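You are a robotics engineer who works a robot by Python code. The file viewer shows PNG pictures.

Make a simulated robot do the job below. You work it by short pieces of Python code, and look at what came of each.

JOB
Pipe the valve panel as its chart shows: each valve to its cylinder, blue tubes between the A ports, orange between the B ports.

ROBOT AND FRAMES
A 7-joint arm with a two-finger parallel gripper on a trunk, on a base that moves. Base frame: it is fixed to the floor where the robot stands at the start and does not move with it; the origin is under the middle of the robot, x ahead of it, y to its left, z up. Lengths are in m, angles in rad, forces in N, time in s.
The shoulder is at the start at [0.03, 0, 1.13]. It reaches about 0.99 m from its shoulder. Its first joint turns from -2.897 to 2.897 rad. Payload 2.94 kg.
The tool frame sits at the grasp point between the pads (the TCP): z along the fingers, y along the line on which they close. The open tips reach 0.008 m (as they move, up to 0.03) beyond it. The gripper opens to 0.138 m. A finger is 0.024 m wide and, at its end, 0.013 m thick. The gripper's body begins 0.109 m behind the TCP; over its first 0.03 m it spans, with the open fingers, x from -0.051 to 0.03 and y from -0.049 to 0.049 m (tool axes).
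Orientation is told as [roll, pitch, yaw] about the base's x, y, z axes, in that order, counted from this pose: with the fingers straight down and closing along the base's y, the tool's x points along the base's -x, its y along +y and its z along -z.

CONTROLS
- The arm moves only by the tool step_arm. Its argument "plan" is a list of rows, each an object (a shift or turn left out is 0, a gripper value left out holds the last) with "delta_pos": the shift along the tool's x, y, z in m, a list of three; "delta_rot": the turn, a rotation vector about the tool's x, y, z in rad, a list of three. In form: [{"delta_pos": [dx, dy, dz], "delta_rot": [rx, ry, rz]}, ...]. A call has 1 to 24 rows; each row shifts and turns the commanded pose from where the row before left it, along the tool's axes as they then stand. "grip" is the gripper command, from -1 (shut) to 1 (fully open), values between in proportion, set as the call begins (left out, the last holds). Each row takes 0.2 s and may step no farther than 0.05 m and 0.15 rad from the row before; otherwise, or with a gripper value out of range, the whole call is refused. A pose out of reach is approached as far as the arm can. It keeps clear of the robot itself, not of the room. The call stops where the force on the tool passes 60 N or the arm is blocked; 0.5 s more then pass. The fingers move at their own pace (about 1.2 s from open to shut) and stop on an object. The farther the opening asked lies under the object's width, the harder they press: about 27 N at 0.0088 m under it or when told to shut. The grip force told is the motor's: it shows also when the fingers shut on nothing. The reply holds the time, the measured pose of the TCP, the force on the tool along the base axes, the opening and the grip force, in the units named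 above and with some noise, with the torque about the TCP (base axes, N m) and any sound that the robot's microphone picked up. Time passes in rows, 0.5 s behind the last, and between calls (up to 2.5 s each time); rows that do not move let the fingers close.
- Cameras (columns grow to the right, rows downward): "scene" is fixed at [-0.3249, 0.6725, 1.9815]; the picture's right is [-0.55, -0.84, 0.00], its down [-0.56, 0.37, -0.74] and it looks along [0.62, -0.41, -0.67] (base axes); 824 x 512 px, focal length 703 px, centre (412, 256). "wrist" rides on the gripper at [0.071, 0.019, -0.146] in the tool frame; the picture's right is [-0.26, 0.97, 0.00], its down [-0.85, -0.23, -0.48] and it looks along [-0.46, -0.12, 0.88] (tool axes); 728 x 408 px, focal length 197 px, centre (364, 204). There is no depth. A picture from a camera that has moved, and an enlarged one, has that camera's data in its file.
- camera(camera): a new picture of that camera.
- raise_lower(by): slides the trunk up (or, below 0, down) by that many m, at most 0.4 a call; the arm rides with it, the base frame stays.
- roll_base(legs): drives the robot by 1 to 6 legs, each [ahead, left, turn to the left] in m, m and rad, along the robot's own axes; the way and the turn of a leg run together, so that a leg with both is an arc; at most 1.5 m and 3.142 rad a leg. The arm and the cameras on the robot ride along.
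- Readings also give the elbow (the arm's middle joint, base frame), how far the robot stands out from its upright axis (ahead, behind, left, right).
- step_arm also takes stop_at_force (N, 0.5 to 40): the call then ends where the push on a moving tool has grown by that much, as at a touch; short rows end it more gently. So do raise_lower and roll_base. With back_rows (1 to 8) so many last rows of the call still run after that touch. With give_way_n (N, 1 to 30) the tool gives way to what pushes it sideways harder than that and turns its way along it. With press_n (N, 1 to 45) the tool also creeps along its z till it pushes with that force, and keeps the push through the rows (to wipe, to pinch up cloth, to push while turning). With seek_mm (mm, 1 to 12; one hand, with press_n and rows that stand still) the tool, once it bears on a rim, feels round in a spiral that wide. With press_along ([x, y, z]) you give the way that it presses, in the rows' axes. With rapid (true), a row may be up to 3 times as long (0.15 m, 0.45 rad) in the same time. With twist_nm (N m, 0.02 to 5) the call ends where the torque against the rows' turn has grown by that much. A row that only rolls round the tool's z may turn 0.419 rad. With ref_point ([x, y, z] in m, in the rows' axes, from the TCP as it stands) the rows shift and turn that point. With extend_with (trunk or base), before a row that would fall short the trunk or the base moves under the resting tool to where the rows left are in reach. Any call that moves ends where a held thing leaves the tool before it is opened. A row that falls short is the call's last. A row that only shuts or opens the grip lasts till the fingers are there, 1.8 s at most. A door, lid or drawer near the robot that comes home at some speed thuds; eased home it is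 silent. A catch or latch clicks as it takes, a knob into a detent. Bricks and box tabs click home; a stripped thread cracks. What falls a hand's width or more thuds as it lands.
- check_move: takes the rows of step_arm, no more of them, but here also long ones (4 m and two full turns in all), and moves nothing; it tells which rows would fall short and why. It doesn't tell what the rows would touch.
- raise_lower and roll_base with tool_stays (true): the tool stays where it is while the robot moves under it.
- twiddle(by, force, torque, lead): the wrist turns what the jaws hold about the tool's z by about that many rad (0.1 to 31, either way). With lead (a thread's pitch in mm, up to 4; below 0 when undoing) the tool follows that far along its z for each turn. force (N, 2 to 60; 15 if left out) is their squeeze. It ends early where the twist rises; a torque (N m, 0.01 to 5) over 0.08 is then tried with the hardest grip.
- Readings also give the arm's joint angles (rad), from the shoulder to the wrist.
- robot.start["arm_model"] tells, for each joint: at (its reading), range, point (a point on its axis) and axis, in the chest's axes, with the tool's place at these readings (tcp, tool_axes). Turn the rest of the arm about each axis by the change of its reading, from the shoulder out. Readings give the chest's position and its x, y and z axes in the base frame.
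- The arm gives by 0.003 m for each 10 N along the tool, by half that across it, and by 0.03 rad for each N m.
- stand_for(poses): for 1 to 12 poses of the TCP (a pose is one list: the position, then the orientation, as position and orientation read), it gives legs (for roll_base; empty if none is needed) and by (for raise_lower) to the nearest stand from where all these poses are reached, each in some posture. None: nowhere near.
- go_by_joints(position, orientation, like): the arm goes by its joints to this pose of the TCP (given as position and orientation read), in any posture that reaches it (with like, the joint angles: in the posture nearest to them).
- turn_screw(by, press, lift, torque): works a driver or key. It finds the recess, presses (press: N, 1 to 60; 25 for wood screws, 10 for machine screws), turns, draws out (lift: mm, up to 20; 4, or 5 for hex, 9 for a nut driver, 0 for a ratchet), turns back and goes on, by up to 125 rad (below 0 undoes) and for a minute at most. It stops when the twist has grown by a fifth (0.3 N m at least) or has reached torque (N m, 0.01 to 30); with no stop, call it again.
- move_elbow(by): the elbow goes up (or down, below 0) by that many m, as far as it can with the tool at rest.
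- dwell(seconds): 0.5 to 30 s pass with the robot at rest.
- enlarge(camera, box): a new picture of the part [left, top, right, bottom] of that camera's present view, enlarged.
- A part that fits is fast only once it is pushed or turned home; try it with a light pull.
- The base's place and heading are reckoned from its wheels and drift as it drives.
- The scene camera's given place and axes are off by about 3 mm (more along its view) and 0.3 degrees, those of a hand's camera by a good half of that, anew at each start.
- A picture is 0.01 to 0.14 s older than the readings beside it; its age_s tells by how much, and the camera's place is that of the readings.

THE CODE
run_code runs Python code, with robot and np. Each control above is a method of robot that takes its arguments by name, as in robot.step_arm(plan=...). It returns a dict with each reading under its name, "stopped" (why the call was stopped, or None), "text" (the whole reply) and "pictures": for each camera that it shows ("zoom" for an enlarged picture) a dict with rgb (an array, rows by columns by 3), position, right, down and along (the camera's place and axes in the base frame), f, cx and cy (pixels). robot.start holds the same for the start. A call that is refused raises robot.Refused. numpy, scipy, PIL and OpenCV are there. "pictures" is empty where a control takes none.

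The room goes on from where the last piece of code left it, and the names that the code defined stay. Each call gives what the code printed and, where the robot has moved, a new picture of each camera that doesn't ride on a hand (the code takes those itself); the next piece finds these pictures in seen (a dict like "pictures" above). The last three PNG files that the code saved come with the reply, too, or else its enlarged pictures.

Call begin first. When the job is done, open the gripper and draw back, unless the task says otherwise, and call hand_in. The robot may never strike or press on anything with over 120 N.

Request:
begin()

```text
The code runs in /workdir/runs/start0.
time: 0.0
position: [0.3077, -0.1721, 1.368]
orientation: [0.0, 0.0, 0.001]
ft_force: [-0.2, 0.0, 0.8]
ft_torque: [-0.01, 0.04, 0.01]
grip_width: 0.138
grasp_force: 0.1
joint angles: [0.742, -0.072, 0.169, 1.306, 0.012, 1.908, -0.569]
elbow: [0.0389, 0.0019, 1.4913]
trunk travel left (down, up): [-0.35, 0.104]
robot x, y, heading: [0.0002, 0.001, 0.005]
stands out: [0.36, 0.283, 0.283, 0.283]
chest position: [-0.0001, 0.0006, 1.1288]
chest axes: [[1.0, 0.0, 0.0], [0.0, 1.0, 0.0], [0.0, 0.0, 1.0]]
at 0 s; pictures: scene
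```

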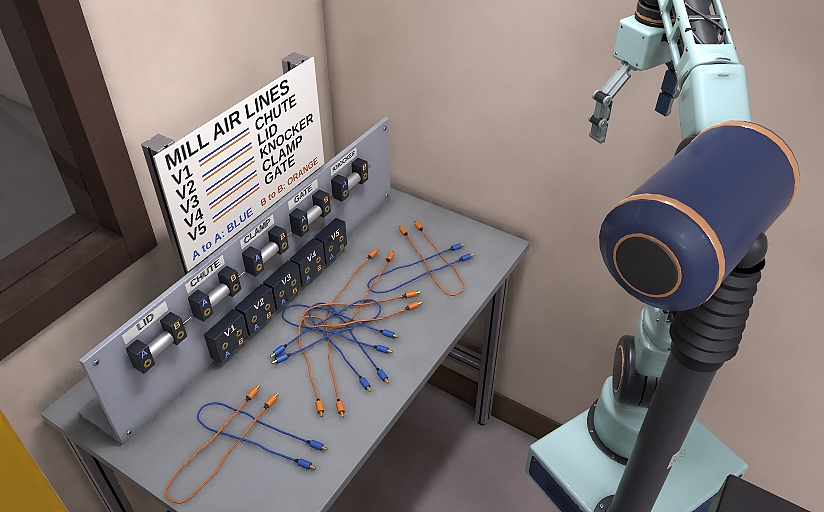

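```python
print(robot.start.keys())
print(robot.start['arm_model'])
p=robot.start['pictures']['scene']
print({k:v for k,v in p.items() if k!='rgb'})
r=robot.enlarge(camera='scene',box=[130,40,400,290])
r=robot.enlarge(camera='scene',box=[100,200,380,400])
r=robot.enlarge(camera='scene',box=[240,200,500,430])
```

```text
dict_keys(['stopped', 'text', 'time', 'position', 'orientation', 'ft_force', 'ft_torque', 'grip_width', 'grasp_force', 'joint angles', 'elbow', 'trunk travel left (down, up)', 'robot x, y, heading', 'stands out', 'chest position', 'chest axes', 'pictures', 'arm_model'])
{'at': [0.74246, -0.07191, 0.16895, 1.30551, 0.01292, 1.90677, -0.56968], 'range': [[-2.86234, 2.86234], [-1.46608, 2.05949], [-2.56563, 2.56563], [0.03491, 2.56563], [-2.86234, 2.86234], [-2.00713, 2.00713], [-3.00197, 3.00197]], 'point': [[0.03, 0.0, -0.14], [0.03, 0.0, 0.0], [0.0243, 0.0052, 0.1077], [0.0396, -0.001, 0.3615], [0.1194, -0.0516, 0.4307], [0.3086, -0.1728, 0.5092], [0.3086, -0.1728, 0.4392]], 'axis': [[0.0, 0.0, -1.0], [0.6761, 0.7368, 0.0], [-0.0529, 0.0485, 0.9974], [0.5429, 0.8397, -0.0121], [0.795, -0.5092, 0.3298], [0.5393, 0.8421, 0.0001], [0.0, 0.0, -1.0]], 'slides': [False, False, False, False, False, False, False], 'tcp': [0.3086, -0.1728, 0.2372], 'tool_axes': [[-1.0, 0.0, 0.0], [0.0, 1.0, 0.0], [0.0, 0.0, -1.0]]}
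{'position': array([-0.3249,  0.6725,  1.9815]), 'right': array([-0.5487, -0.836 ,  0.    ]), 'down': array([-0.5612,  0.3683, -0.7412]), 'along': array([ 0.6197, -0.4067, -0.6713]), 'f': 703.4, 'cx': 412.0, 'cy': 256.0, 'age_s': 0.099}
at 0 s; pictures: 002_zoom.png, 003_zoom.png, 004_zoom.png
```

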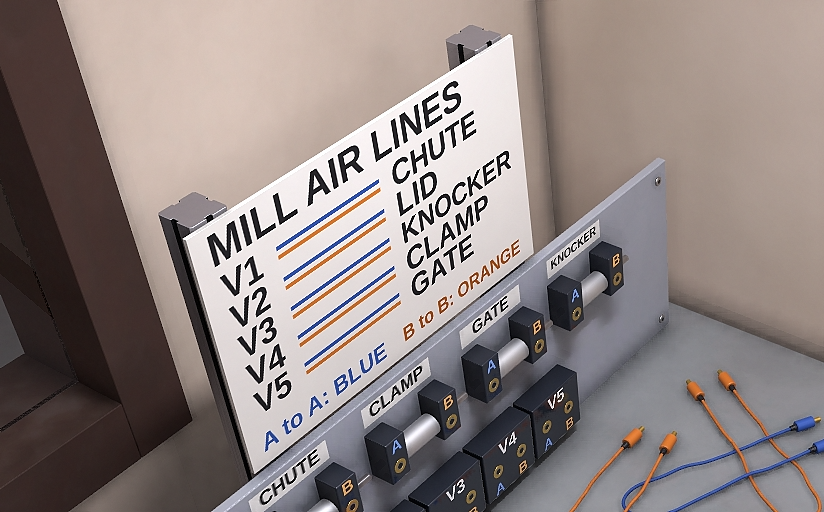

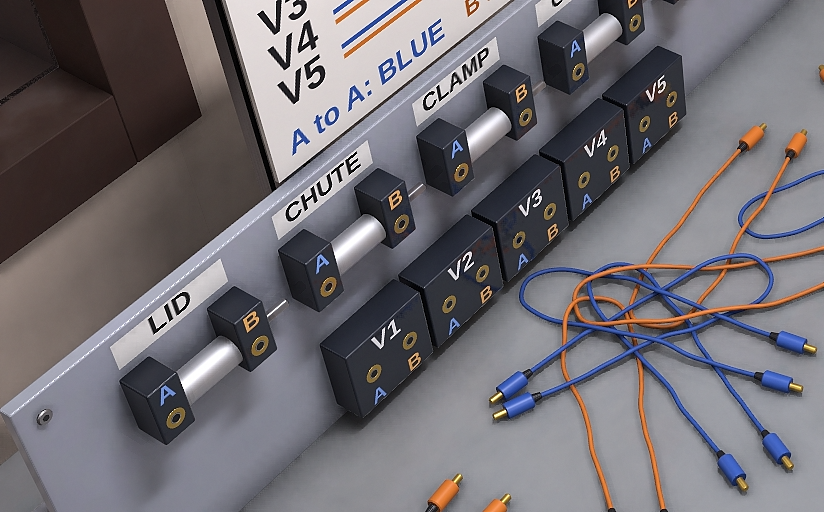

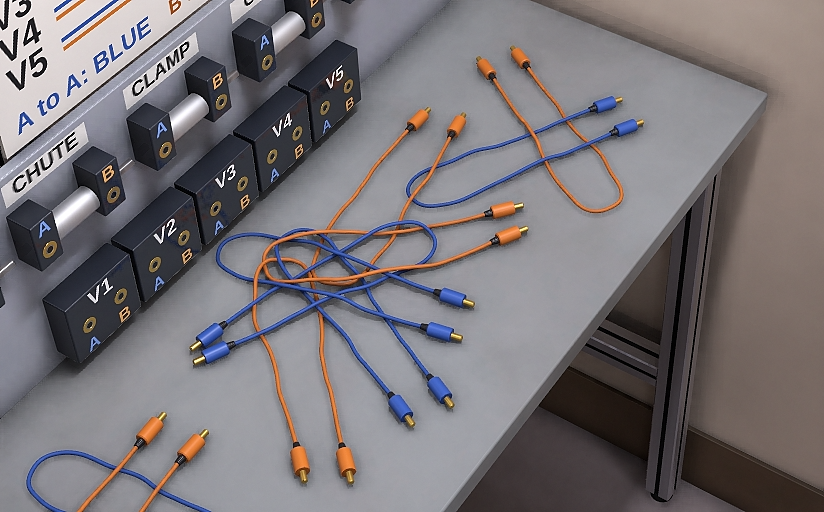

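```python
import numpy as np, cv2, time
from PIL import Image
from scipy.spatial.transform import Rotation as Rot
R0=np.diag([-1.,1,-1])
def ori2R(o): return Rot.from_euler('xyz',o).as_matrix()@R0
def R2ori(R): return Rot.from_matrix(R@R0.T).as_euler('xyz')
def ray(p,u,v):
    d=np.array(p['along'])+np.array(p['right'])*(u-p['cx'])/p['f']+np.array(p['down'])*(v-p['cy'])/p['f']
    return np.array(p['position']),d/np.linalg.norm(d)
def proj(p,X):
    d=np.array(X)-np.array(p['position'])
    z=d@np.array(p['along'])
    return np.stack([p['cx']+p['f']*(d@np.array(p['right']))/z,p['cy']+p['f']*(d@np.array(p['down']))/z],-1)
def onz(p,u,v,z):
    o,d=ray(p,u,v); return o+d*(z-o[2])/d[2]
def tri(rays):
    A=np.zeros((3,3));b=np.zeros(3)
    for o,d in rays:
        M=np.eye(3)-np.outer(d,d);A+=M;b+=M@o
    X=np.linalg.solve(A,b)
    return X,[np.linalg.norm(np.cross(X-o,d)) for o,d in rays]
def save(img,name,scale=1):
    im=Image.fromarray(np.asarray(img).astype(np.uint8))
    if scale!=1: im=im.resize((int(im.width*scale),int(im.height*scale)),Image.LANCZOS)
    im.save(name)
np.set_printoptions(precision=4,suppress=True)
r=robot.camera(camera='wrist')
print(r['text'])
w0=r['pictures']['wrist']
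print({k:v for k,v in w0.items() if k!='rgb'})
save(w0['rgb'],'w.png',2)
sc=robot.start['pictures']['scene']
for z in (0.7,0.75,0.8,0.85,0.9):
    print(z,[onz(sc,*q,z) for q in [(529,243),(42,413),(390,187),(335,500),(123,445)]])
```

```text
taken
{'position': array([ 0.2374, -0.1529,  1.5119]), 'right': array([0.2634, 0.9647, 0.001 ]), 'down': array([ 0.848 , -0.2321,  0.4764]), 'along': array([ 0.4598, -0.1247, -0.8792]), 'f': 196.8, 'cx': 364.0, 'cy': 204.0, 'age_s': 0.05}
0.7 [array([ 0.7251, -0.4043,  0.7   ]), array([0.8744, 0.849 , 0.7   ]), array([ 1.1564, -0.2196,  0.7   ]), array([0.3447, 0.4138, 0.7   ]), array([0.6973, 0.7251, 0.7   ])]
0.75 [array([ 0.6841, -0.3623,  0.75  ]), array([0.8276, 0.8421, 0.75  ]), array([ 1.0986, -0.1847,  0.75  ]), array([0.3186, 0.4239, 0.75  ]), array([0.6574, 0.7231, 0.75  ])]
0.8 [array([ 0.6432, -0.3203,  0.8   ]), array([0.7808, 0.8352, 0.8   ]), array([ 1.0408, -0.1499,  0.8   ]), array([0.2924, 0.434 , 0.8   ]), array([0.6176, 0.721 , 0.8   ])]
0.85 [array([ 0.6022, -0.2783,  0.85  ]), array([0.734 , 0.8284, 0.85  ]), array([ 0.983 , -0.1151,  0.85  ]), array([0.2663, 0.4441, 0.85  ]), array([0.5777, 0.719 , 0.85  ])]
0.9 [array([ 0.5612, -0.2363,  0.9   ]), array([0.6872, 0.8215, 0.9   ]), array([ 0.9252, -0.0803,  0.9   ]), array([0.2402, 0.4542, 0.9   ]), array([0.5378, 0.7169, 0.9   ])]
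at 0 s; pictures: w.png
```

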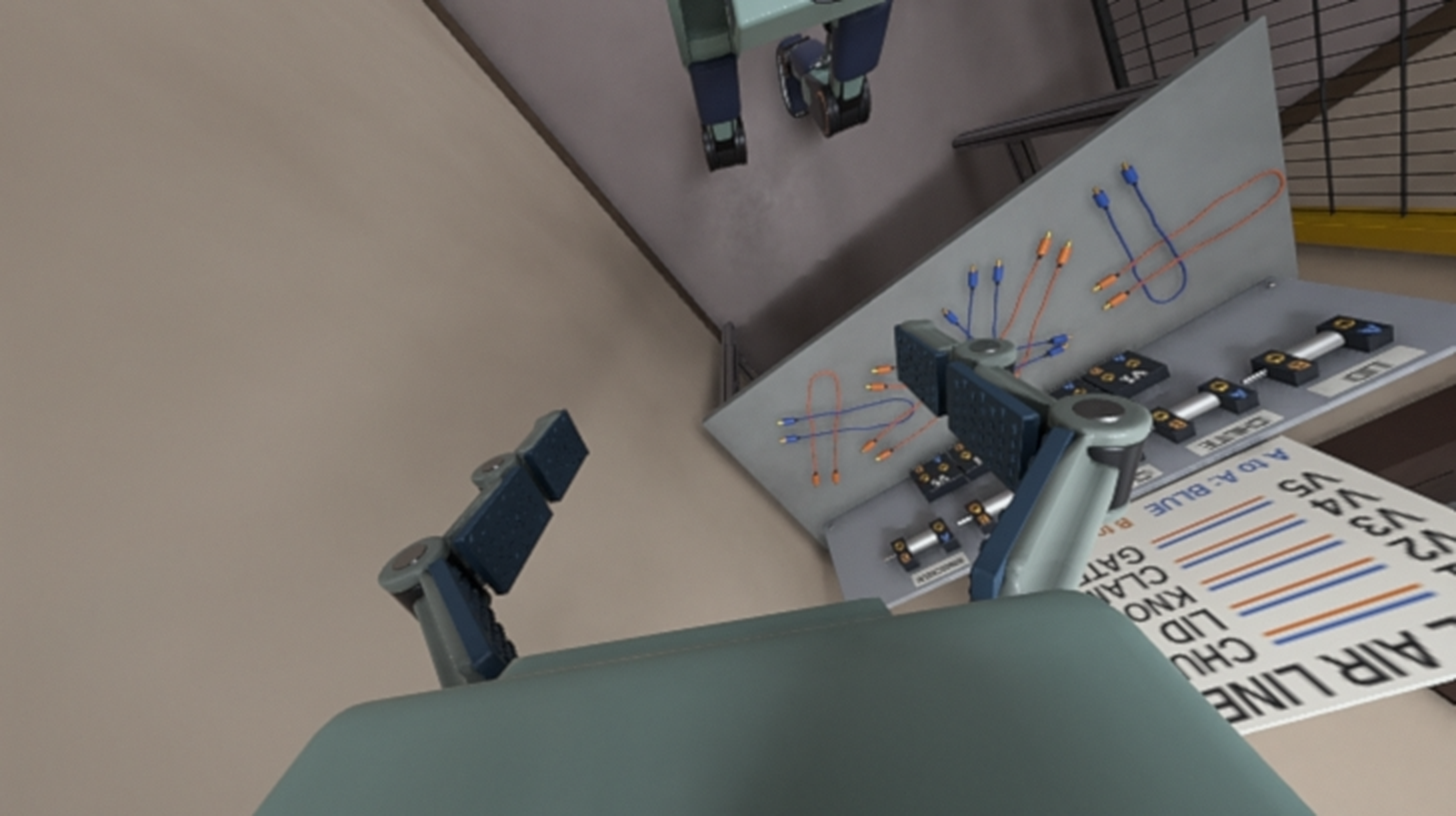

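```python
pairs={'corner':((529,243),(705,425)),'lidA':((146.5,363),(1343,326)),'lidB':((178,335),(1272,360)),'screw':((129.5,432),(1272,285)),
'blue1':((325,449),(1125,163)),'knB':((363,177),(898,549)),'V1A':((225,346),(1133,359)),'or':((402,226),(836,487))}
for k,(a,b) in pairs.items():
    print(k,tri([ray(sc,*a),ray(w0,b[0]/2,b[1]/2)]))
r=robot.enlarge(camera='scene',box=[140,340,360,512])
r=robot.enlarge(camera='scene',box=[260,270,400,370])
r=robot.enlarge(camera='scene',box=[190,280,300,370])
```

```text
corner (array([ 0.6292, -0.3076,  0.8151]), [np.float64(0.0013543898043258831), np.float64(0.00135438980432591)])
lidA (array([0.6179, 0.6275, 0.981 ]), [np.float64(0.002439480177559548), np.float64(0.0024394801775594523)])
lidB (array([0.653 , 0.5564, 0.9781]), [np.float64(0.003716729572198344), np.float64(0.0037167295721985266)])
screw (array([0.6116, 0.7005, 0.8302]), [np.float64(0.0028696586504079508), np.float64(0.0028696586504077673)])
blue1 (array([0.3553, 0.4096, 0.8527]), [np.float64(0.007683155306150013), np.float64(0.007683155306150195)])
knB (array([0.9065, 0.006 , 0.9745]), [np.float64(0.002028309373209952), np.float64(0.0020283093732098357)])
V1A (array([0.6775, 0.472 , 0.8643]), [np.float64(0.006947549987365758), np.float64(0.006947549987365885)])
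or (array([ 0.8547, -0.0708,  0.8233]), [np.float64(7.25134763655968e-05), np.float64(7.251347636595061e-05)])
at 0 s; pictures: 006_zoom.png, 007_zoom.png, 008_zoom.png
```

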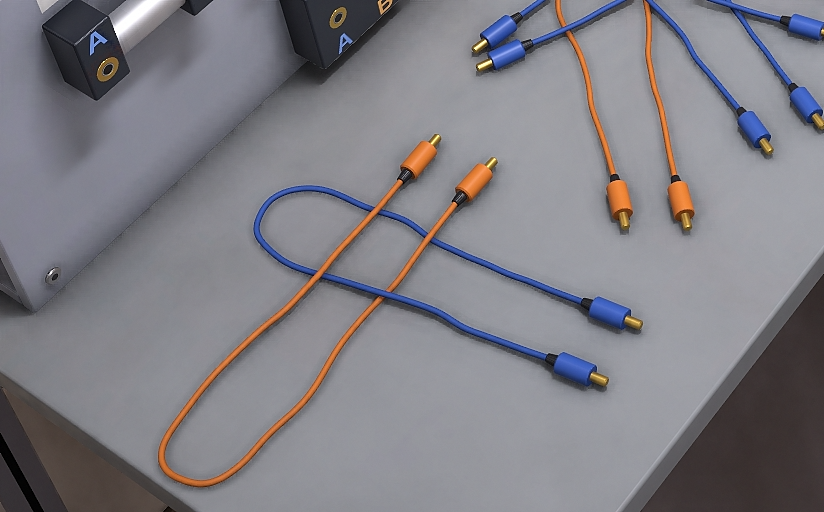

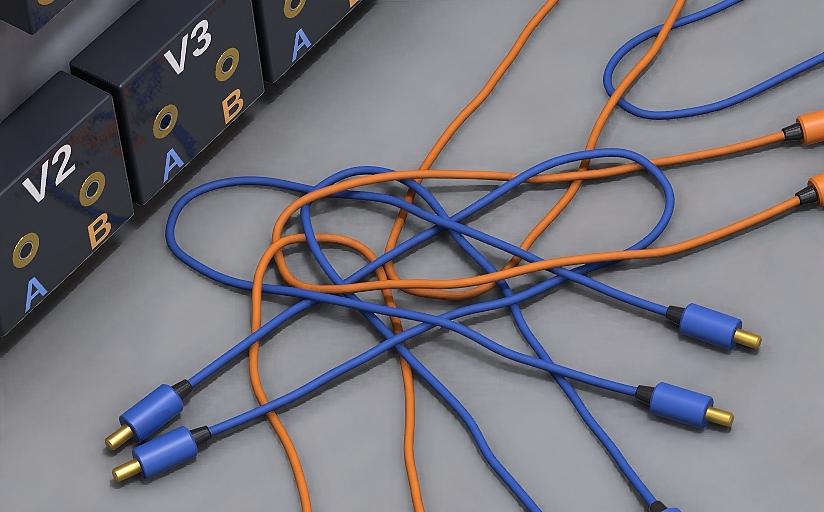

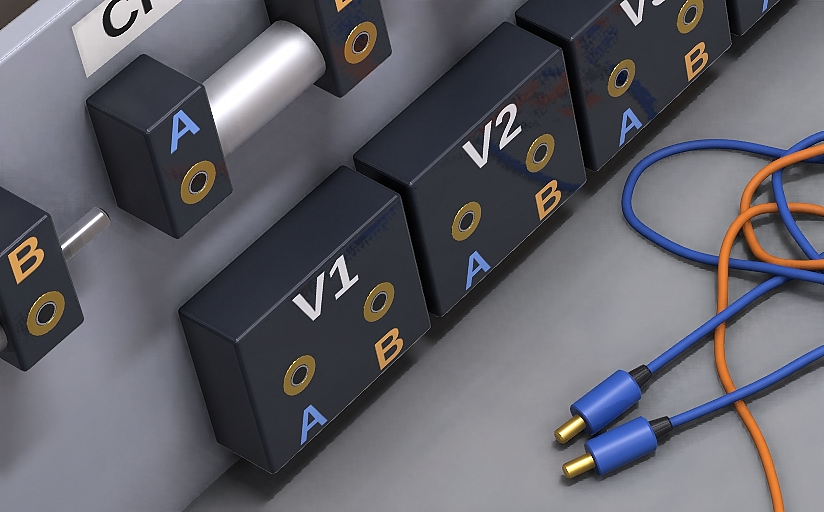

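```python
S={'r':robot.start}
def upd(r):
    if 'position' in r: S['r']=r
    return r
def pose():
    r=S['r']; return np.array(r['position'],float),ori2R(r['orientation'])
TH=0.425
def setframe(th):
    global TH,F,L,U,PF
    TH=th;F=np.array([np.cos(th),np.sin(th),0]);L=np.array([-np.sin(th),np.cos(th),0]);U=np.array([0,0,1.]);PF=np.stack([F,L,U],1)
setframe(TH)
def W(f,l,z): return PF@np.array([f,l,z])
def P(x): return np.asarray(x)@PF
def Rt(yaw,alpha,flip=False):
    R=Rot.from_euler('z',TH+yaw).as_matrix()@Rot.from_euler('y',-alpha).as_matrix()@R0
    return R@np.diag([-1.,-1,1]) if flip else R
def rows_between(p0,Ra,p1,Rb,dl=0.04,da=0.13,nmin=1):
    rv=Rot.from_matrix(Ra.T@Rb).as_rotvec()
    n=int(max(nmin,np.ceil(np.linalg.norm(p1-p0)/dl),np.ceil(np.linalg.norm(rv)/da)))
    rows=[];R=Ra.copy();dR=Rot.from_rotvec(rv/n).as_matrix()
    for i in range(n):
        rows.append({'delta_pos':[float(x) for x in R.T@(p1-p0)/n],'delta_rot':[float(x) for x in rv/n]});R=R@dR
    return rows
def brief(r):
    p=P(r['position']);f=P(r['ft_force'])
    return f"t={r['time']:.0f} P={p} ori={np.array(r['orientation'])} F={np.round(f,1)} w={r['grip_width']:.4f} gf={r['grasp_force']} q={np.round(r['joint angles'],2)} stop={r['stopped']}"
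def path(wps,dl=0.04,da=0.13,**kw):
    p,R=pose();rows=[]
    for p1,R1 in wps:
        if R1 is None:R1=R
        rows+=rows_between(p,R,np.array(p1),R1,dl,da);p,R=np.array(p1),R1
    for i in range(0,len(rows),24):
        r=upd(robot.step_arm(plan=rows[i:i+24],**kw))
        if r['stopped']:
            print('STOPPED',r['stopped']);break
    return r
def go(p1,R1=None,**kw): return path([(p1,R1)],**kw)
def chk(wps):
    p,R=pose();rows=[]
    for p1,R1 in wps:
        if R1 is None:R1=R
        rv=Rot.from_matrix(R.T@R1).as_rotvec()
        rows.append({'delta_pos':[float(x) for x in R.T@(np.array(p1)-p)],'delta_rot':[float(x) for x in rv]});p,R=np.array(p1),R1
    return robot.check_move(plan=rows)
def cam(c='wrist'): return robot.camera(camera=c)['pictures'][c]
def zoom(c,box): return robot.enlarge(camera=c,box=[int(round(b)) for b in box])['pictures']['zoom']
print(chk([(W(0.55,0,1.15),Rt(0,0.785))])['text'])
t0=time.time()
r=go(W(0.55,0,1.15),Rt(0,0.785))
print(r['text'],time.time()-t0, r['pictures'].keys())
w1=cam();save(np.rot90(w1['rgb'],2),'w.png',2)
```

```text
every row is in reach
time: 4.6
position: [0.5046, 0.2249, 1.1505]
orientation: [-0.002, -0.784, 0.426]
ft_force: [-0.3, 0.2, 0.9]
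ft_torque: [-0.01, 0.04, -0.04]
grip_width: 0.138
grasp_force: 0.0
joint angles: [-0.267, -0.056, 0.18, 2.157, -0.033, 0.257, 0.054]
elbow: [0.0389, 0.0086, 1.4901]
joints allow a turn about the tool's z of: [0.873, -3.142]
trunk travel left (down, up): [-0.35, 0.104]
robot x, y, heading: [0.0002, 0.001, 0.005]
stands out: [0.552, 0.283, 0.305, 0.283]
chest position: [-0.0, 0.0006, 1.1285]
chest axes: [[1.0, 0.0, -0.0001], [0.0, 1.0, 0.0001], [0.0001, -0.0001, 1.0]] 1.683467149734497 dict_keys([])
at 5 s; pictures: scene, w.png
```

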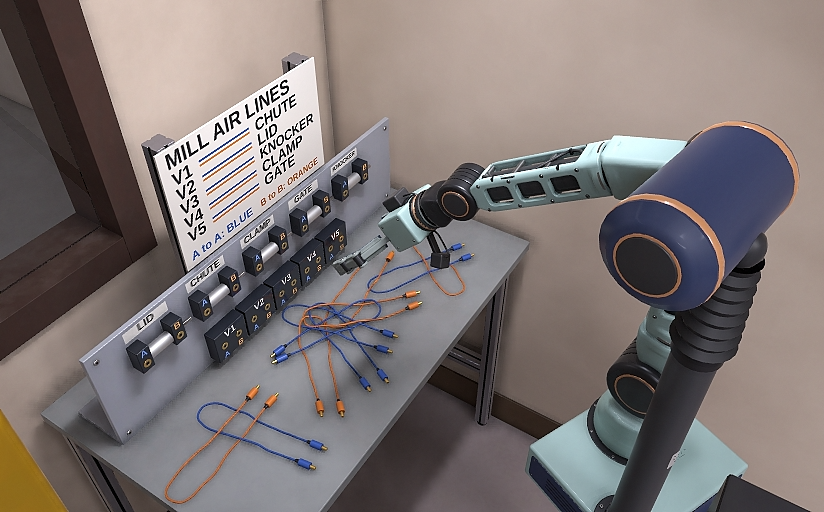

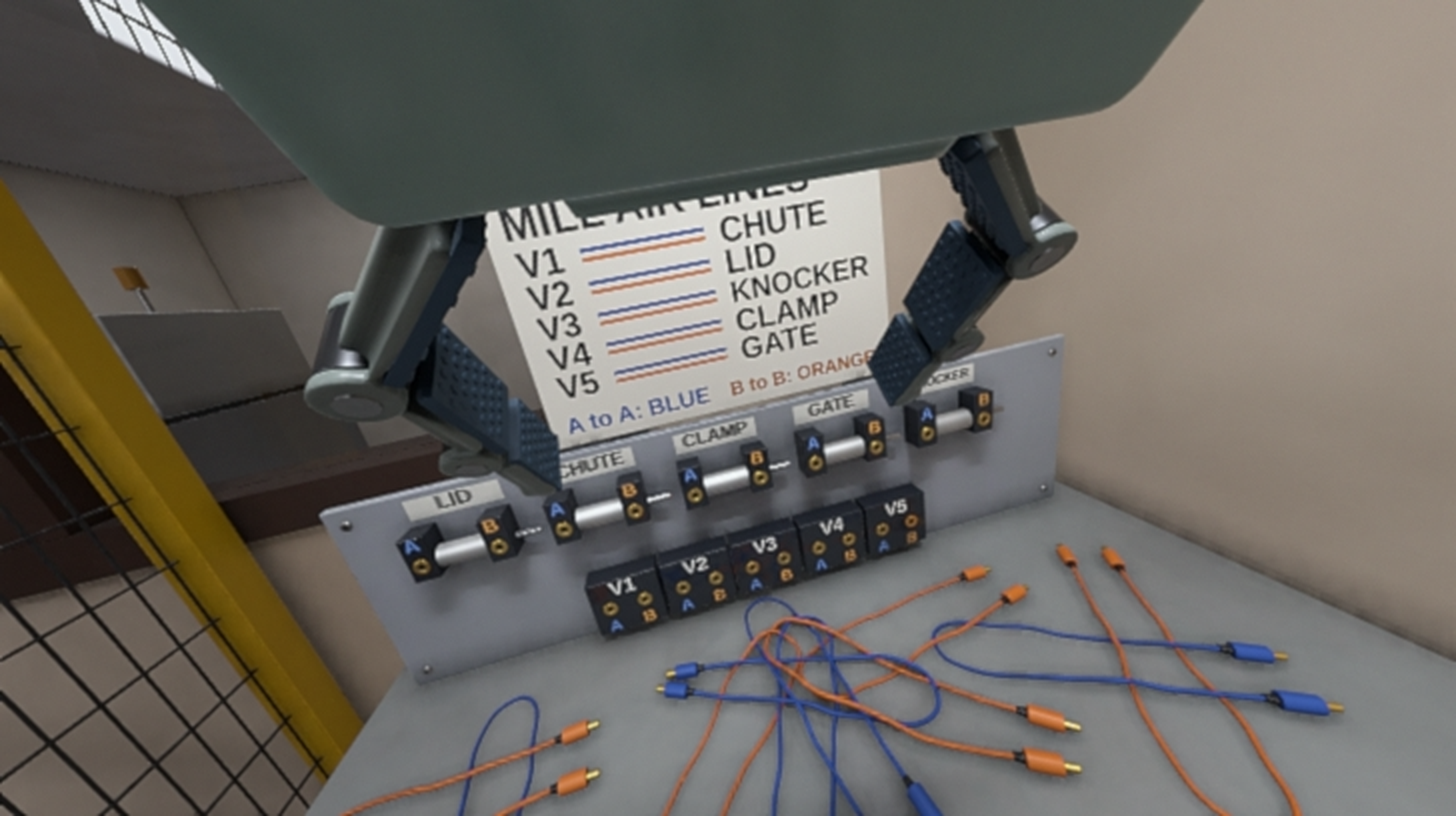

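```python
Z0={'delta_pos':[0,0,0],'delta_rot':[0,0,0]}
def grip(g,n=1): return upd(robot.step_arm(plan=[Z0]*n,grip=g))
za=zoom('scene',[320,150,500,290])
r=grip(-0.78);print(brief(r))
zb=zoom('scene',[320,150,500,290])
w2=cam()
save(za['rgb'],'a.png');save(zb['rgb'],'b.png');save(np.rot90(w2['rgb'],2),'w.png',2)
print({k:v for k,v in zb.items() if k!='rgb'},zb['rgb'].shape)
```

```text
t=7 P=[ 0.5526 -0.0011  1.1496] ori=[-0.001 -0.784  0.426] F=[-1.1  0.5 -0.8] w=0.0151 gf=0.1 q=[-0.27 -0.06  0.18  2.16 -0.04  0.26  0.06] stop=None
{'position': array([-0.3249,  0.6725,  1.9815]), 'right': array([-0.5487, -0.836 ,  0.    ]), 'down': array([-0.5612,  0.3683, -0.7412]), 'along': array([ 0.6197, -0.4067, -0.6713]), 'f': 2572.3, 'cx': 419.3, 'cy': 387.7, 'age_s': 0.069} (512, 824, 3)
at 7 s; pictures: scene, a.png, b.png, w.png
```

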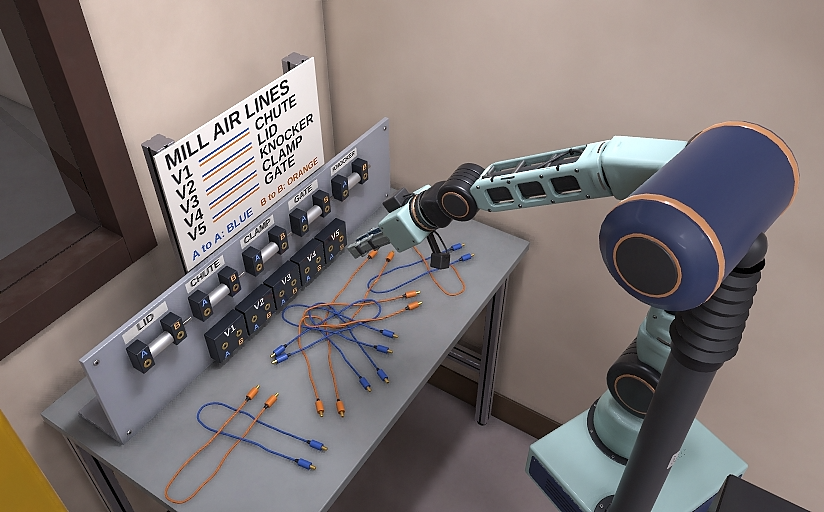

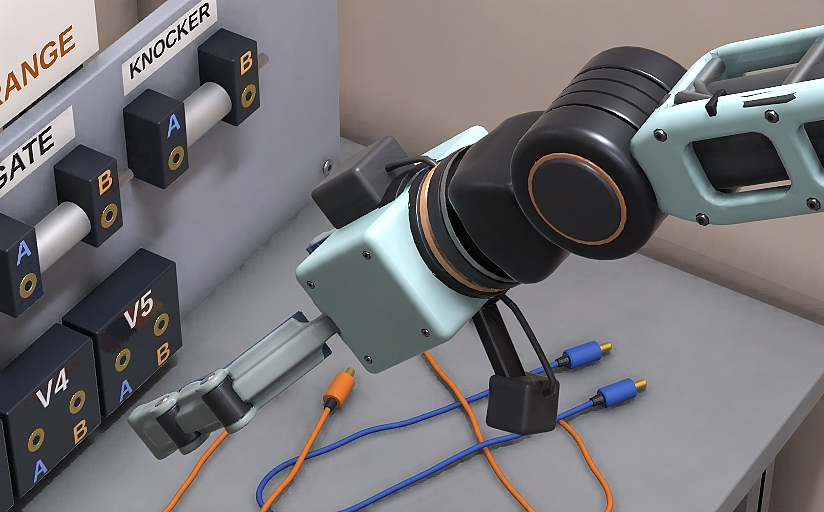

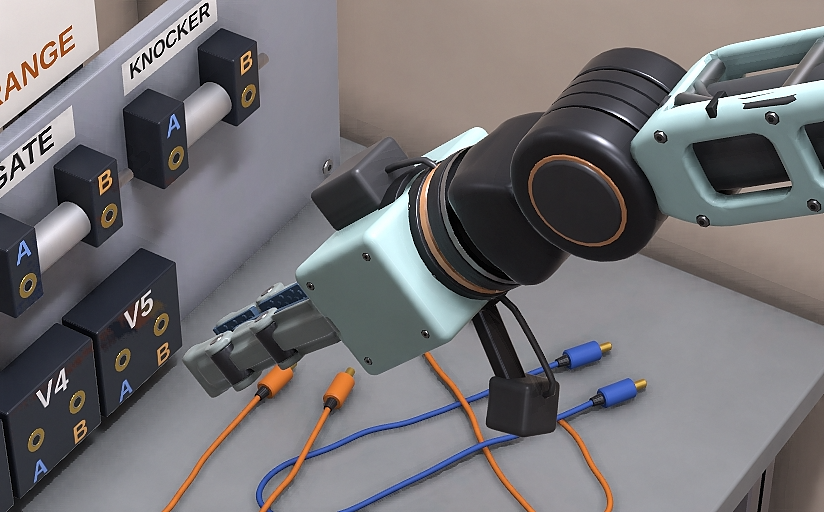

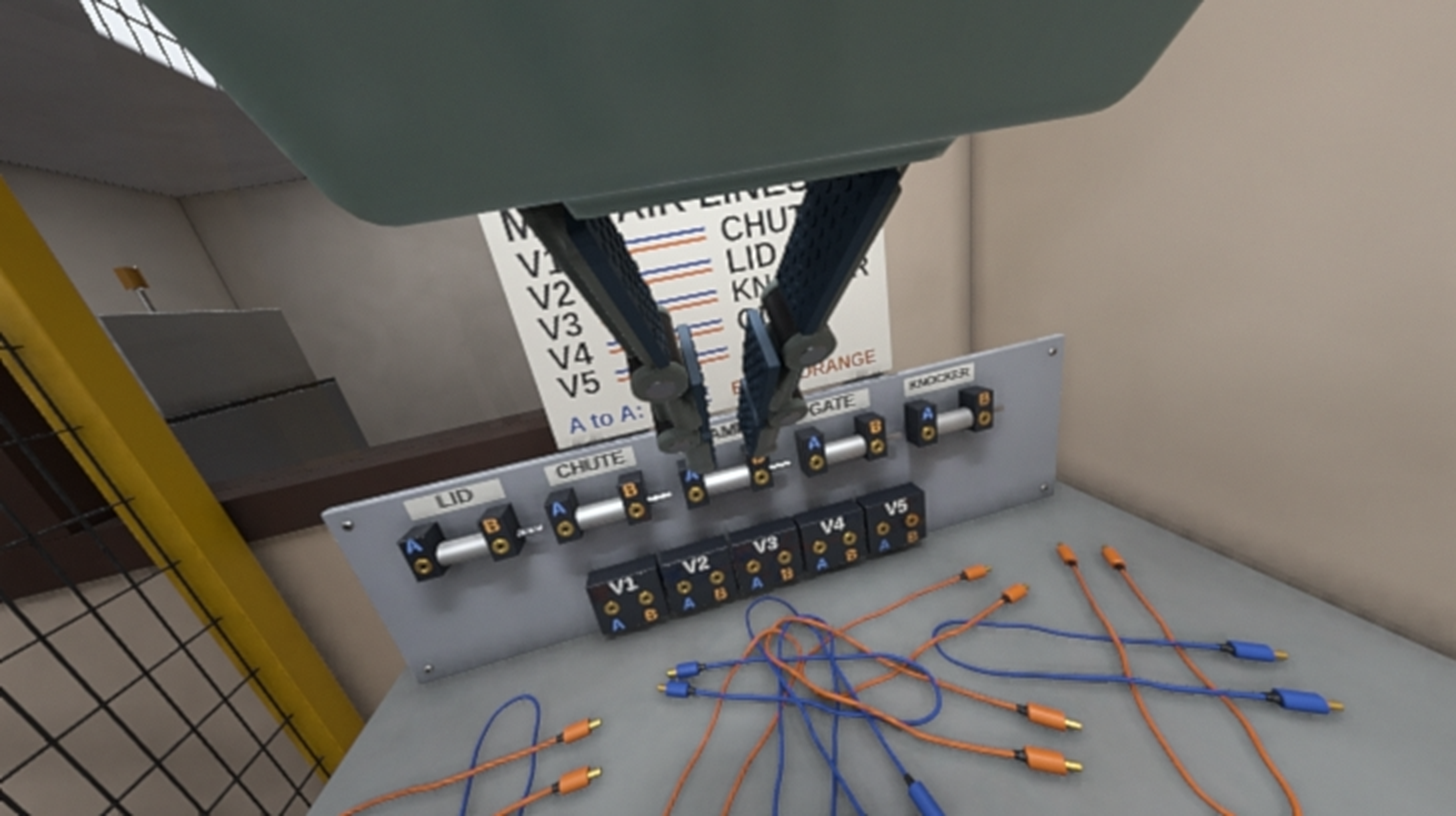

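```python
for i in range(6):
    r=upd(robot.dwell(seconds=0.5));c=cam()
    p,R=pose()
    print(P(r['position']),r['orientation'],r['ft_force'],r['robot x, y, heading'],R.T@(c['position']-p),P(c['position']),c['along'])
def mark(pic,pts,col=(255,0,0),img=None,rad=3):
    im=pic['rgb'].copy() if img is None else img
    for X in pts:
        u,v=proj(pic,X); cv2.circle(im,(int(round((u-0.5)*16)),int(round((v-0.5)*16))),rad*16,col,1,cv2.LINE_AA,4)
    return im
def zat(c,X,half,base=None):
    b=base if base is not None else (sc if c=='scene' else cam())
    u,v=proj(b,X);Wd,H=(824,512) if c=='scene' else (728,408)
    hw=half*Wd/H
    u=np.clip(u,hw,Wd-hw);v=np.clip(v,half,H-half)
    return zoom(c,[u-hw,v-half,u+hw,v+half])
p,R=pose()
z1=zat('scene',p,43);z2=zat('wrist',p,34)
pts=[p+R@np.array([x,y,z]) for x in(-0.012,0.012) for y in(-0.0075,0.0075) for z in (0,0.01,0.02,0.03)]
save(mark(z1,pts),'a.png');save(np.rot90(mark(z2,pts),2),'b.png',1.5)
print(z2['f'],z2['cx'],z2['cy'],z2['rgb'].shape)
```

```text
[ 0.5527 -0.0012  1.1496] [-0.002, -0.784, 0.426] [0.3, 0.0, 0.0] [0.0002, 0.001, 0.005] [ 0.0701  0.0172 -0.1468] [0.3994 0.0162 1.204 ] [ 0.9142  0.2759 -0.2969]
[ 0.5527 -0.0012  1.1497] [-0.002, -0.784, 0.426] [-0.7, -0.2, -0.3] [0.0002, 0.001, 0.005] [ 0.0702  0.0172 -0.1467] [0.3994 0.0162 1.204 ] [ 0.9142  0.276  -0.2969]
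[ 0.5527 -0.0012  1.1497] [-0.002, -0.784, 0.426] [-0.2, 0.4, 0.1] [0.0002, 0.001, 0.005] [ 0.0702  0.0172 -0.1467] [0.3994 0.0162 1.204 ] [ 0.9142  0.276  -0.2969]
[ 0.5527 -0.0012  1.1497] [-0.002, -0.784, 0.426] [0.5, 0.3, -0.2] [0.0002, 0.001, 0.005] [ 0.0702  0.0172 -0.1467] [0.3994 0.0162 1.204 ] [ 0.9142  0.276  -0.2969]
[ 0.5527 -0.0012  1.1497] [-0.002, -0.784, 0.426] [-0.1, -1.0, 0.1] [0.0002, 0.001, 0.005] [ 0.0702  0.0172 -0.1467] [0.3994 0.0162 1.204 ] [ 0.9142  0.276  -0.2969]
[ 0.5527 -0.0012  1.1497] [-0.002, -0.784, 0.426] [0.0, -0.7, -0.1] [0.0002, 0.001, 0.005] [ 0.0702  0.0172 -0.1467] [0.3994 0.0162 1.204 ] [ 0.9142  0.276  -0.2969]
1174.6 352.1 251.7 (408, 728, 3)
at 10 s; pictures: scene, a.png, b.png
```

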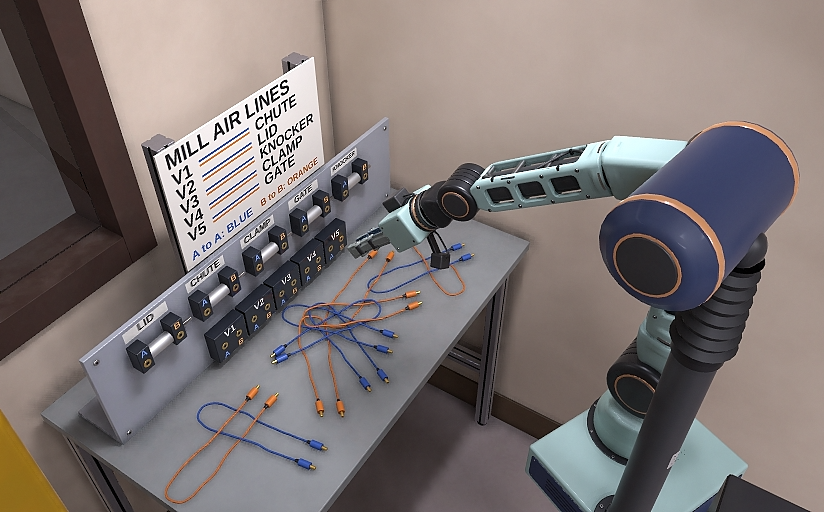

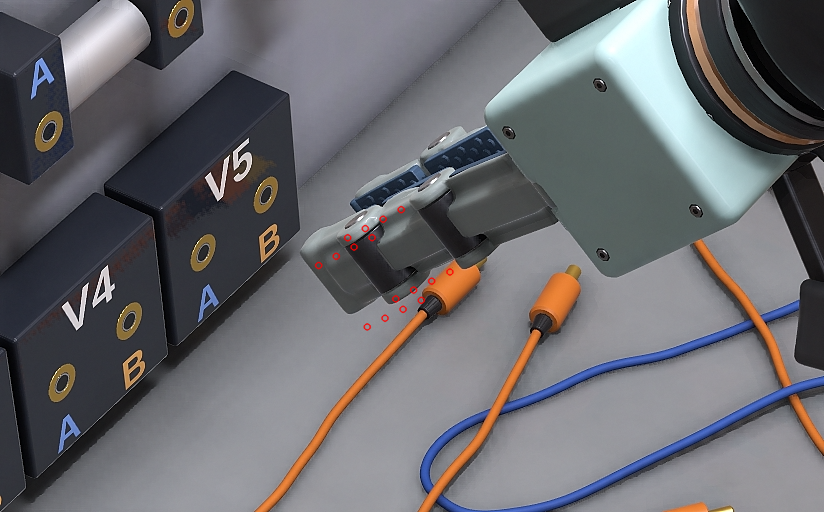

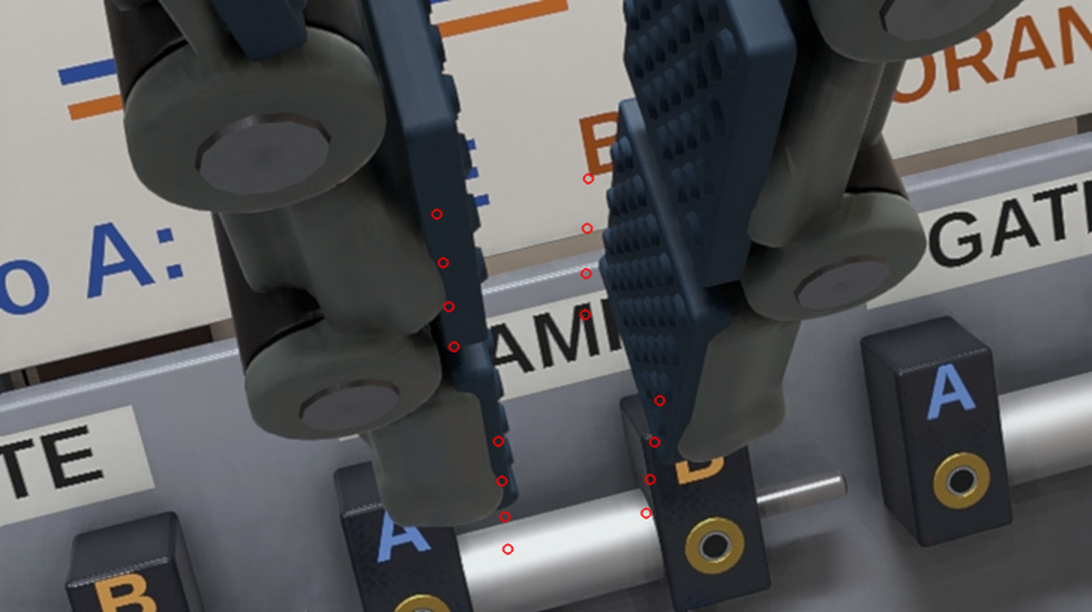

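```python
pw={'LIDA':(423,565),'LIDB':(500,546),'CHUTEA':(565,528),'CHUTEB':(636,510),'CLAMPA':(696,494),'CLAMPB':(762,476),'GATEA':(817,462),'GATEB':(878,447),'KNOCKERA':(929,433),'KNOCKERB':(985,418),
'V1A':(612,608),'V1B':(646,597),'V2A':(684,587),'V2B':(717,577),'V3A':(753,567),'V3B':(785,557),'V4A':(820,547),'V4B':(850,538),'V5A':(883,528),'V5B':(912,520)}
def s3(u,v): return (240+(u-412)/2.56,300+(v-256)/2.56)
ps={'LIDA':s3(176,418),'LIDB':s3(260,346),'CHUTEA':s3(329,287),'CHUTEB':s3(402,224),'CLAMPA':s3(462,172),'CLAMPB':s3(526,117),'GATEA':s3(579,71),'V1A':s3(374,373),'V1B':s3(410,340),'V2A':s3(449,304),'V3A':s3(518,240),'V4A':s3(584,180),'V5A':s3(644,125),'V5B':s3(672,99),'KNOCKERB':(363,177)}
PT={}
for k in ps:
    X,e=tri([ray(sc,*ps[k]),ray(w2,728-pw[k][0]/2,408-pw[k][1]/2)]);PT[k]=X;print(k,P(X),np.round(e[0],4))
```

```text
LIDA [0.8179 0.3172 0.9824] 0.0026
LIDB [0.8178 0.2375 0.9815] 0.0032
CHUTEA [0.8178 0.1671 0.982 ] 0.0027
CHUTEB [0.8184 0.087  0.9812] 0.0031
CLAMPA [0.8195 0.016  0.9807] 0.003
CLAMPB [ 0.8216 -0.0658  0.9795] 0.0023
GATEA [ 0.8233 -0.1378  0.978 ] 0.0026
V1A [0.8185 0.1473 0.8613] 0.0038
V1B [0.8185 0.1053 0.8621] 0.0032
V2A [0.8188 0.0574 0.8609] 0.0038
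V3A [ 0.8208 -0.0332  0.8589] 0.0039
V4A [ 0.8228 -0.1262  0.8567] 0.0031
V5A [ 0.8266 -0.2195  0.8531] 0.0021
V5B [ 0.8278 -0.2645  0.8516] 0.0026
KNOCKERB [ 0.8359 -0.3807  0.9683] 0.0025
at 10 s; pictures: none, as the robot has not moved
```

```python
for k in pw:
    if k not in PT:
        o,d=ray(w2,728-pw[k][0]/2,408-pw[k][1]/2)
        f0=0.826 if k[0]!='V' else 0.821
        if 'KNO' in k:f0=0.833
        PT[k]=o+d*(f0-o@F)/(d@F)
def find_ring(z,X,maxd=0.012,dbg=None):
    rgb=z['rgb'];hsv=cv2.cvtColor(cv2.GaussianBlur(rgb,(0,0),0.8),cv2.COLOR_RGB2HSV)
    b=cv2.GaussianBlur(rgb.astype(np.float32),(0,0),0.8)
    y=(b[...,0]+b[...,1])/2-b[...,2]
    uv=proj(z,X);dist=(np.array(X)-z['position'])@z['along'];pp=z['f']/dist
    x0,y0=int(max(0,uv[0]-0.02*pp)),int(max(0,uv[1]-0.02*pp))
    sub=y[y0:int(uv[1]+0.02*pp),x0:int(uv[0]+0.02*pp)]
    if sub.size<100:return None
    best=None
    for thr in (30,22,40):
        m=(y>thr).astype(np.uint8)
        m=cv2.morphologyEx(m,cv2.MORPH_CLOSE,np.ones((3,3),np.uint8))
        cs,h=cv2.findContours(m,cv2.RETR_EXTERNAL,cv2.CHAIN_APPROX_NONE)
        for c in cs:
            if len(c)<20:continue
            (cx,cy),(a,bb),an=cv2.fitEllipse(c);cx+=0.5;cy+=0.5
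            d=np.hypot(cx-uv[0],cy-uv[1])/pp
            if d>maxd or not 0.011<max(a,bb)/pp<0.026:continue
            t=np.deg2rad(an);q=c[:,0,:]+0.5-[cx,cy];q=np.stack([q@[np.cos(t),np.sin(t)]/(a/2),q@[-np.sin(t),np.cos(t)]/(bb/2)],1)
            res=np.std(np.linalg.norm(q,axis=1))
            if res>0.04:continue
            if best is None or d<best[0]:best=(d,cx,cy,a/pp,bb/pp,res)
        if best:break
    return best
def tobase(z,b,u,v):
    return ((u-z['cx'])/z['f']*b['f']+b['cx'],(v-z['cy'])/z['f']*b['f']+b['cy'])
def survey(c,names=None,maxd=0.012):
    b=sc if c=='scene' else cam(); out={}
    Wd,H=(824,512) if c=='scene' else (728,408)
    todo=[k for k in (names or PT) if (PT[k]-b['position'])@b['along']>0.03 and 8<proj(b,PT[k])[0]<Wd-8 and 8<proj(b,PT[k])[1]<H-8]
    for k in todo:
        z=zat(c,PT[k],43 if c=='scene' else 34,b)
        e=find_ring(z,PT[k],maxd)
        if e: out[k]=(np.array([(e[1]-z['cx'])/z['f'],(e[2]-z['cy'])/z['f']]),e)
    return {'cam':{k:v for k,v in b.items() if k!='rgb'},'obs':out,'pose':pose(),'c':c}
t0=time.time()
SV=[survey('scene'),survey('wrist')]
print(time.time()-t0)
for s in SV:
    for k,(n,e) in s['obs'].items(): print(s['c'],k,n*s['cam']['f']+[s['cam']['cx'],s['cam']['cy']],np.array(e))
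save(zat('wrist',PT['V3A'],34)['rgb'][::-1,::-1],'a.png',1.5)
```

```text
24.11480975151062
scene LIDA [147.7646 363.2819] [  0.0027 407.7084 245.728    0.0098   0.0165   0.0152]
scene LIDB [180.5658 335.062 ] [  0.0034 409.5527 244.4627   0.0096   0.0162   0.0156]
scene CHUTEA [207.3246 312.0374] [  0.003  408.0499 250.2957   0.0095   0.016    0.0166]
scene CHUTEB [235.8477 287.5548] [  0.0031 408.2331 247.4453   0.0093   0.016    0.018 ]
scene CLAMPA [259.2906 267.3581] [  0.0028 410.7942 246.2267   0.009    0.0158   0.0179]
scene CLAMPB [284.394  245.7519] [  0.0021 411.3979 248.6528   0.0087   0.0155   0.0178]
scene GATEA [304.9862 228.0298] [  0.0018 411.9377 250.1913   0.0084   0.0156   0.0216]
scene V1A [225.1617 345.9524] [  0.0033 407.0356 249.6945   0.0088   0.0161   0.019 ]
scene V1B [239.1226 333.0626] [  0.0028 406.8464 250.3604   0.0087   0.0159   0.0179]
scene V2A [254.5179 318.8502] [  0.0035 409.1959 249.1524   0.0086   0.0159   0.0194]
scene V3A [281.7848 293.7142] [  0.0038 410.8181 248.3159   0.0082   0.0157   0.0194]
scene V4A [307.1826 270.3277] [  0.0031 413.113  245.994    0.0081   0.0157   0.021 ]
scene V5A [330.8902 248.4446] [  0.0032 414.3105 246.8143   0.0079   0.0156   0.0248]
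scene V5B [341.4271 238.7364] [  0.0024 411.5694 248.4674   0.0079   0.0156   0.0257]
scene KNOCKERB [365.2748 176.178 ] [  0.0037 419.6407 257.1127   0.008    0.0159   0.0244]
scene GATEB [327.1826 208.9673] [  0.004  413.0748 243.9103   0.0083   0.0157   0.0197]
scene KNOCKERA [345.503  193.2035] [  0.0026 417.93   251.2652   0.0081   0.0158   0.0215]
scene V2B [267.5225 306.8554] [  0.0072 412.1896 237.3522   0.0085   0.0156   0.0187]
scene V3B [293.8775 282.5831] [  0.0063 411.3068 241.5516   0.0083   0.0157   0.0206]
scene V4B [318.4435 259.9074] [  0.0058 408.7502 243.5611   0.008    0.0156   0.0244]
wrist LIDA [516.2806 124.6587] [  0.0048 365.8861 189.9521   0.0139   0.0178   0.0151]
wrist LIDB [477.6611 134.8185] [  0.0039 365.0819 190.8408   0.0144   0.0174   0.013 ]
wrist CHUTEA [445.2524 143.3724] [  0.0042 365.6543 194.2446   0.0144   0.0167   0.0137]
wrist CHUTEB [409.74   152.7337] [  0.0037 365.4862 196.35     0.0147   0.0164   0.0138]
wrist CLAMPA [379.9186 160.6039] [  0.0039 366.5277 195.5794   0.0147   0.016    0.0135]
wrist CLAMPB [347.168  169.2463] [  0.004  367.9909 193.4423   0.0146   0.0161   0.016 ]
wrist GATEA [319.6219 176.5407] [  0.0035 367.6293 195.209    0.0145   0.0161   0.0161]
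wrist V1A [422.0822 103.8208] [  0.0047 367.5522 190.8232   0.0135   0.0165   0.0153]
wrist V1B [404.9797 108.8214] [  0.0052 366.92   190.8314   0.0135   0.0163   0.0149]
wrist V2A [385.879  114.4032] [  0.0043 366.2961 194.3282   0.0136   0.016    0.0196]
wrist V3A [351.2464 124.5228] [  0.0039 362.4652 195.0559   0.0136   0.0161   0.0202]
wrist V4A [318.1247 134.2353] [  0.0038 367.7016 193.3407   0.0135   0.0159   0.0173]
wrist V5A [286.3717 143.5073] [  0.0031 363.1512 194.9822   0.0131   0.0161   0.0197]
wrist V5B [271.946 147.719] [  0.003  366.5827 196.257    0.0137   0.0167   0.0196]
wrist KNOCKERB [235.6237 198.68  ] [  0.0024 358.612  208.0745   0.0136   0.0173   0.018 ]
wrist GATEB [289.3243 184.539 ] [  0.0008 365.7984 207.1469   0.0141   0.0163   0.0179]
wrist KNOCKERA [263.7692 191.2686] [  0.0007 365.5134 205.5988   0.014    0.0168   0.0161]
wrist V2B [369.4977 119.1709] [  0.0007 363.9919 204.9391   0.0137   0.0161   0.0172]
wrist V3B [335.5953 129.1114] [  0.0009 364.5427 204.5925   0.0133   0.0156   0.0184]
wrist V4B [303.1436 138.5854] [  0.0009 364.7791 201.4733   0.0132   0.0159   0.0201]
at 10 s; pictures: a.png
```

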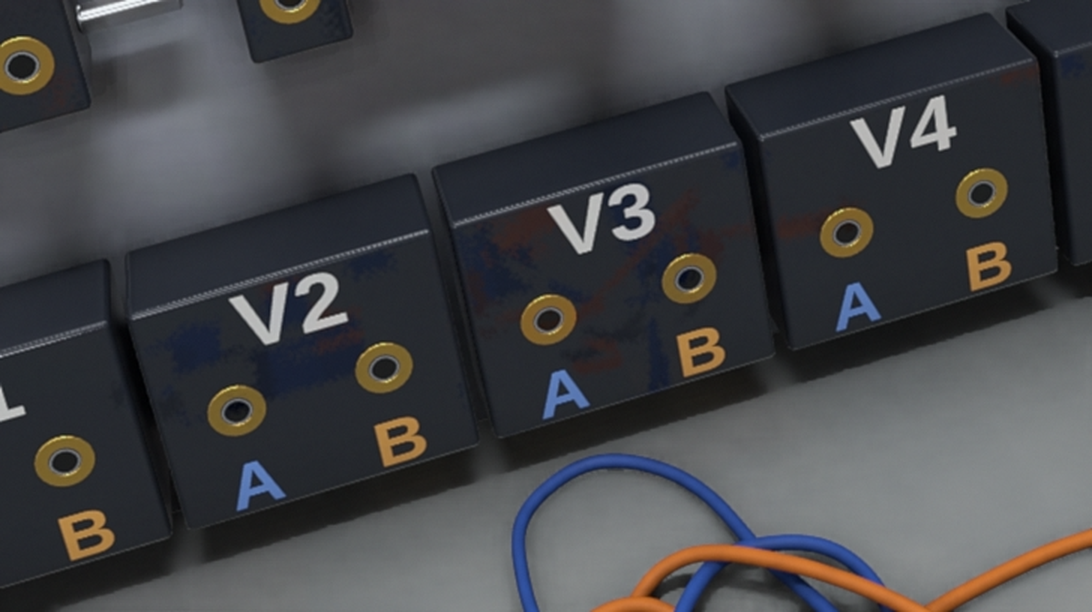

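```python
def rollz(R,a): return R@Rot.from_euler('z',a).as_matrix()
views=[(W(0.70,0.18,1.02),Rt(0,0.785)),(W(0.68,0.10,1.0),Rt(-0.4,0.5)),(W(0.70,-0.03,0.98),rollz(Rt(0,0.8),-0.9)),(W(0.70,-0.22,1.02),Rt(0,0.785)),(W(0.66,-0.15,1.05),rollz(Rt(-0.4,1.0),0.5))]
print(chk(views)['text'])
t0=time.time()
for p1,R1 in views:
    r=go(p1,R1); r=upd(robot.dwell(seconds=0.8)); print(brief(r), r.get("joints allow a turn about the tool's z of"))
    if r['stopped']:break
    SV.append(survey('wrist'));print(len(SV[-1]['obs']))
print(time.time()-t0)
```

```text
every row is in reach
t=12 P=[0.6994 0.1818 1.0191] ori=[ 0.002 -0.787  0.422] F=[-0.3  0.5  0. ] w=0.0151 gf=0.1 q=[-0.9   0.59 -0.12  1.68 -1.03  0.25  1.33] stop=None None
18
t=14 P=[0.6817 0.0974 1.0023] ori=[-0.001 -0.501  0.026] F=[ 0.3 -0.3  0.1] w=0.0151 gf=0.0 q=[-0.62  0.64  0.14  1.49 -0.64  0.71  1.12] stop=None None
12
t=18 P=[ 0.6978 -0.0288  0.9773] ori=[-0.676 -0.459  1.487] F=[0.3 0.3 1.1] w=0.0151 gf=0.1 q=[-0.89  0.67 -0.64  1.87 -1.16 -0.33  0.47] stop=None None
14
t=20 P=[ 0.7007 -0.2217  1.0183] ori=[ 0.009 -0.79   0.418] F=[0.1 0.2 1.4] w=0.0151 gf=0.1 q=[-0.44  0.68 -0.59  1.66 -1.62 -0.59  1.57] stop=None None
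16
t=23 P=[ 0.6592 -0.1497  1.0508] ori=[ 0.641 -0.834 -0.765] F=[-0.1 -0.3 -0.6] w=0.0151 gf=0.0 q=[-1.06  0.6  -0.92  2.05 -0.3  -0.28  1.28] stop=None None
8
64.97037529945374
at 23 s; pictures: scene, 178_zoom.png, 179_zoom.png, 180_zoom.png
```

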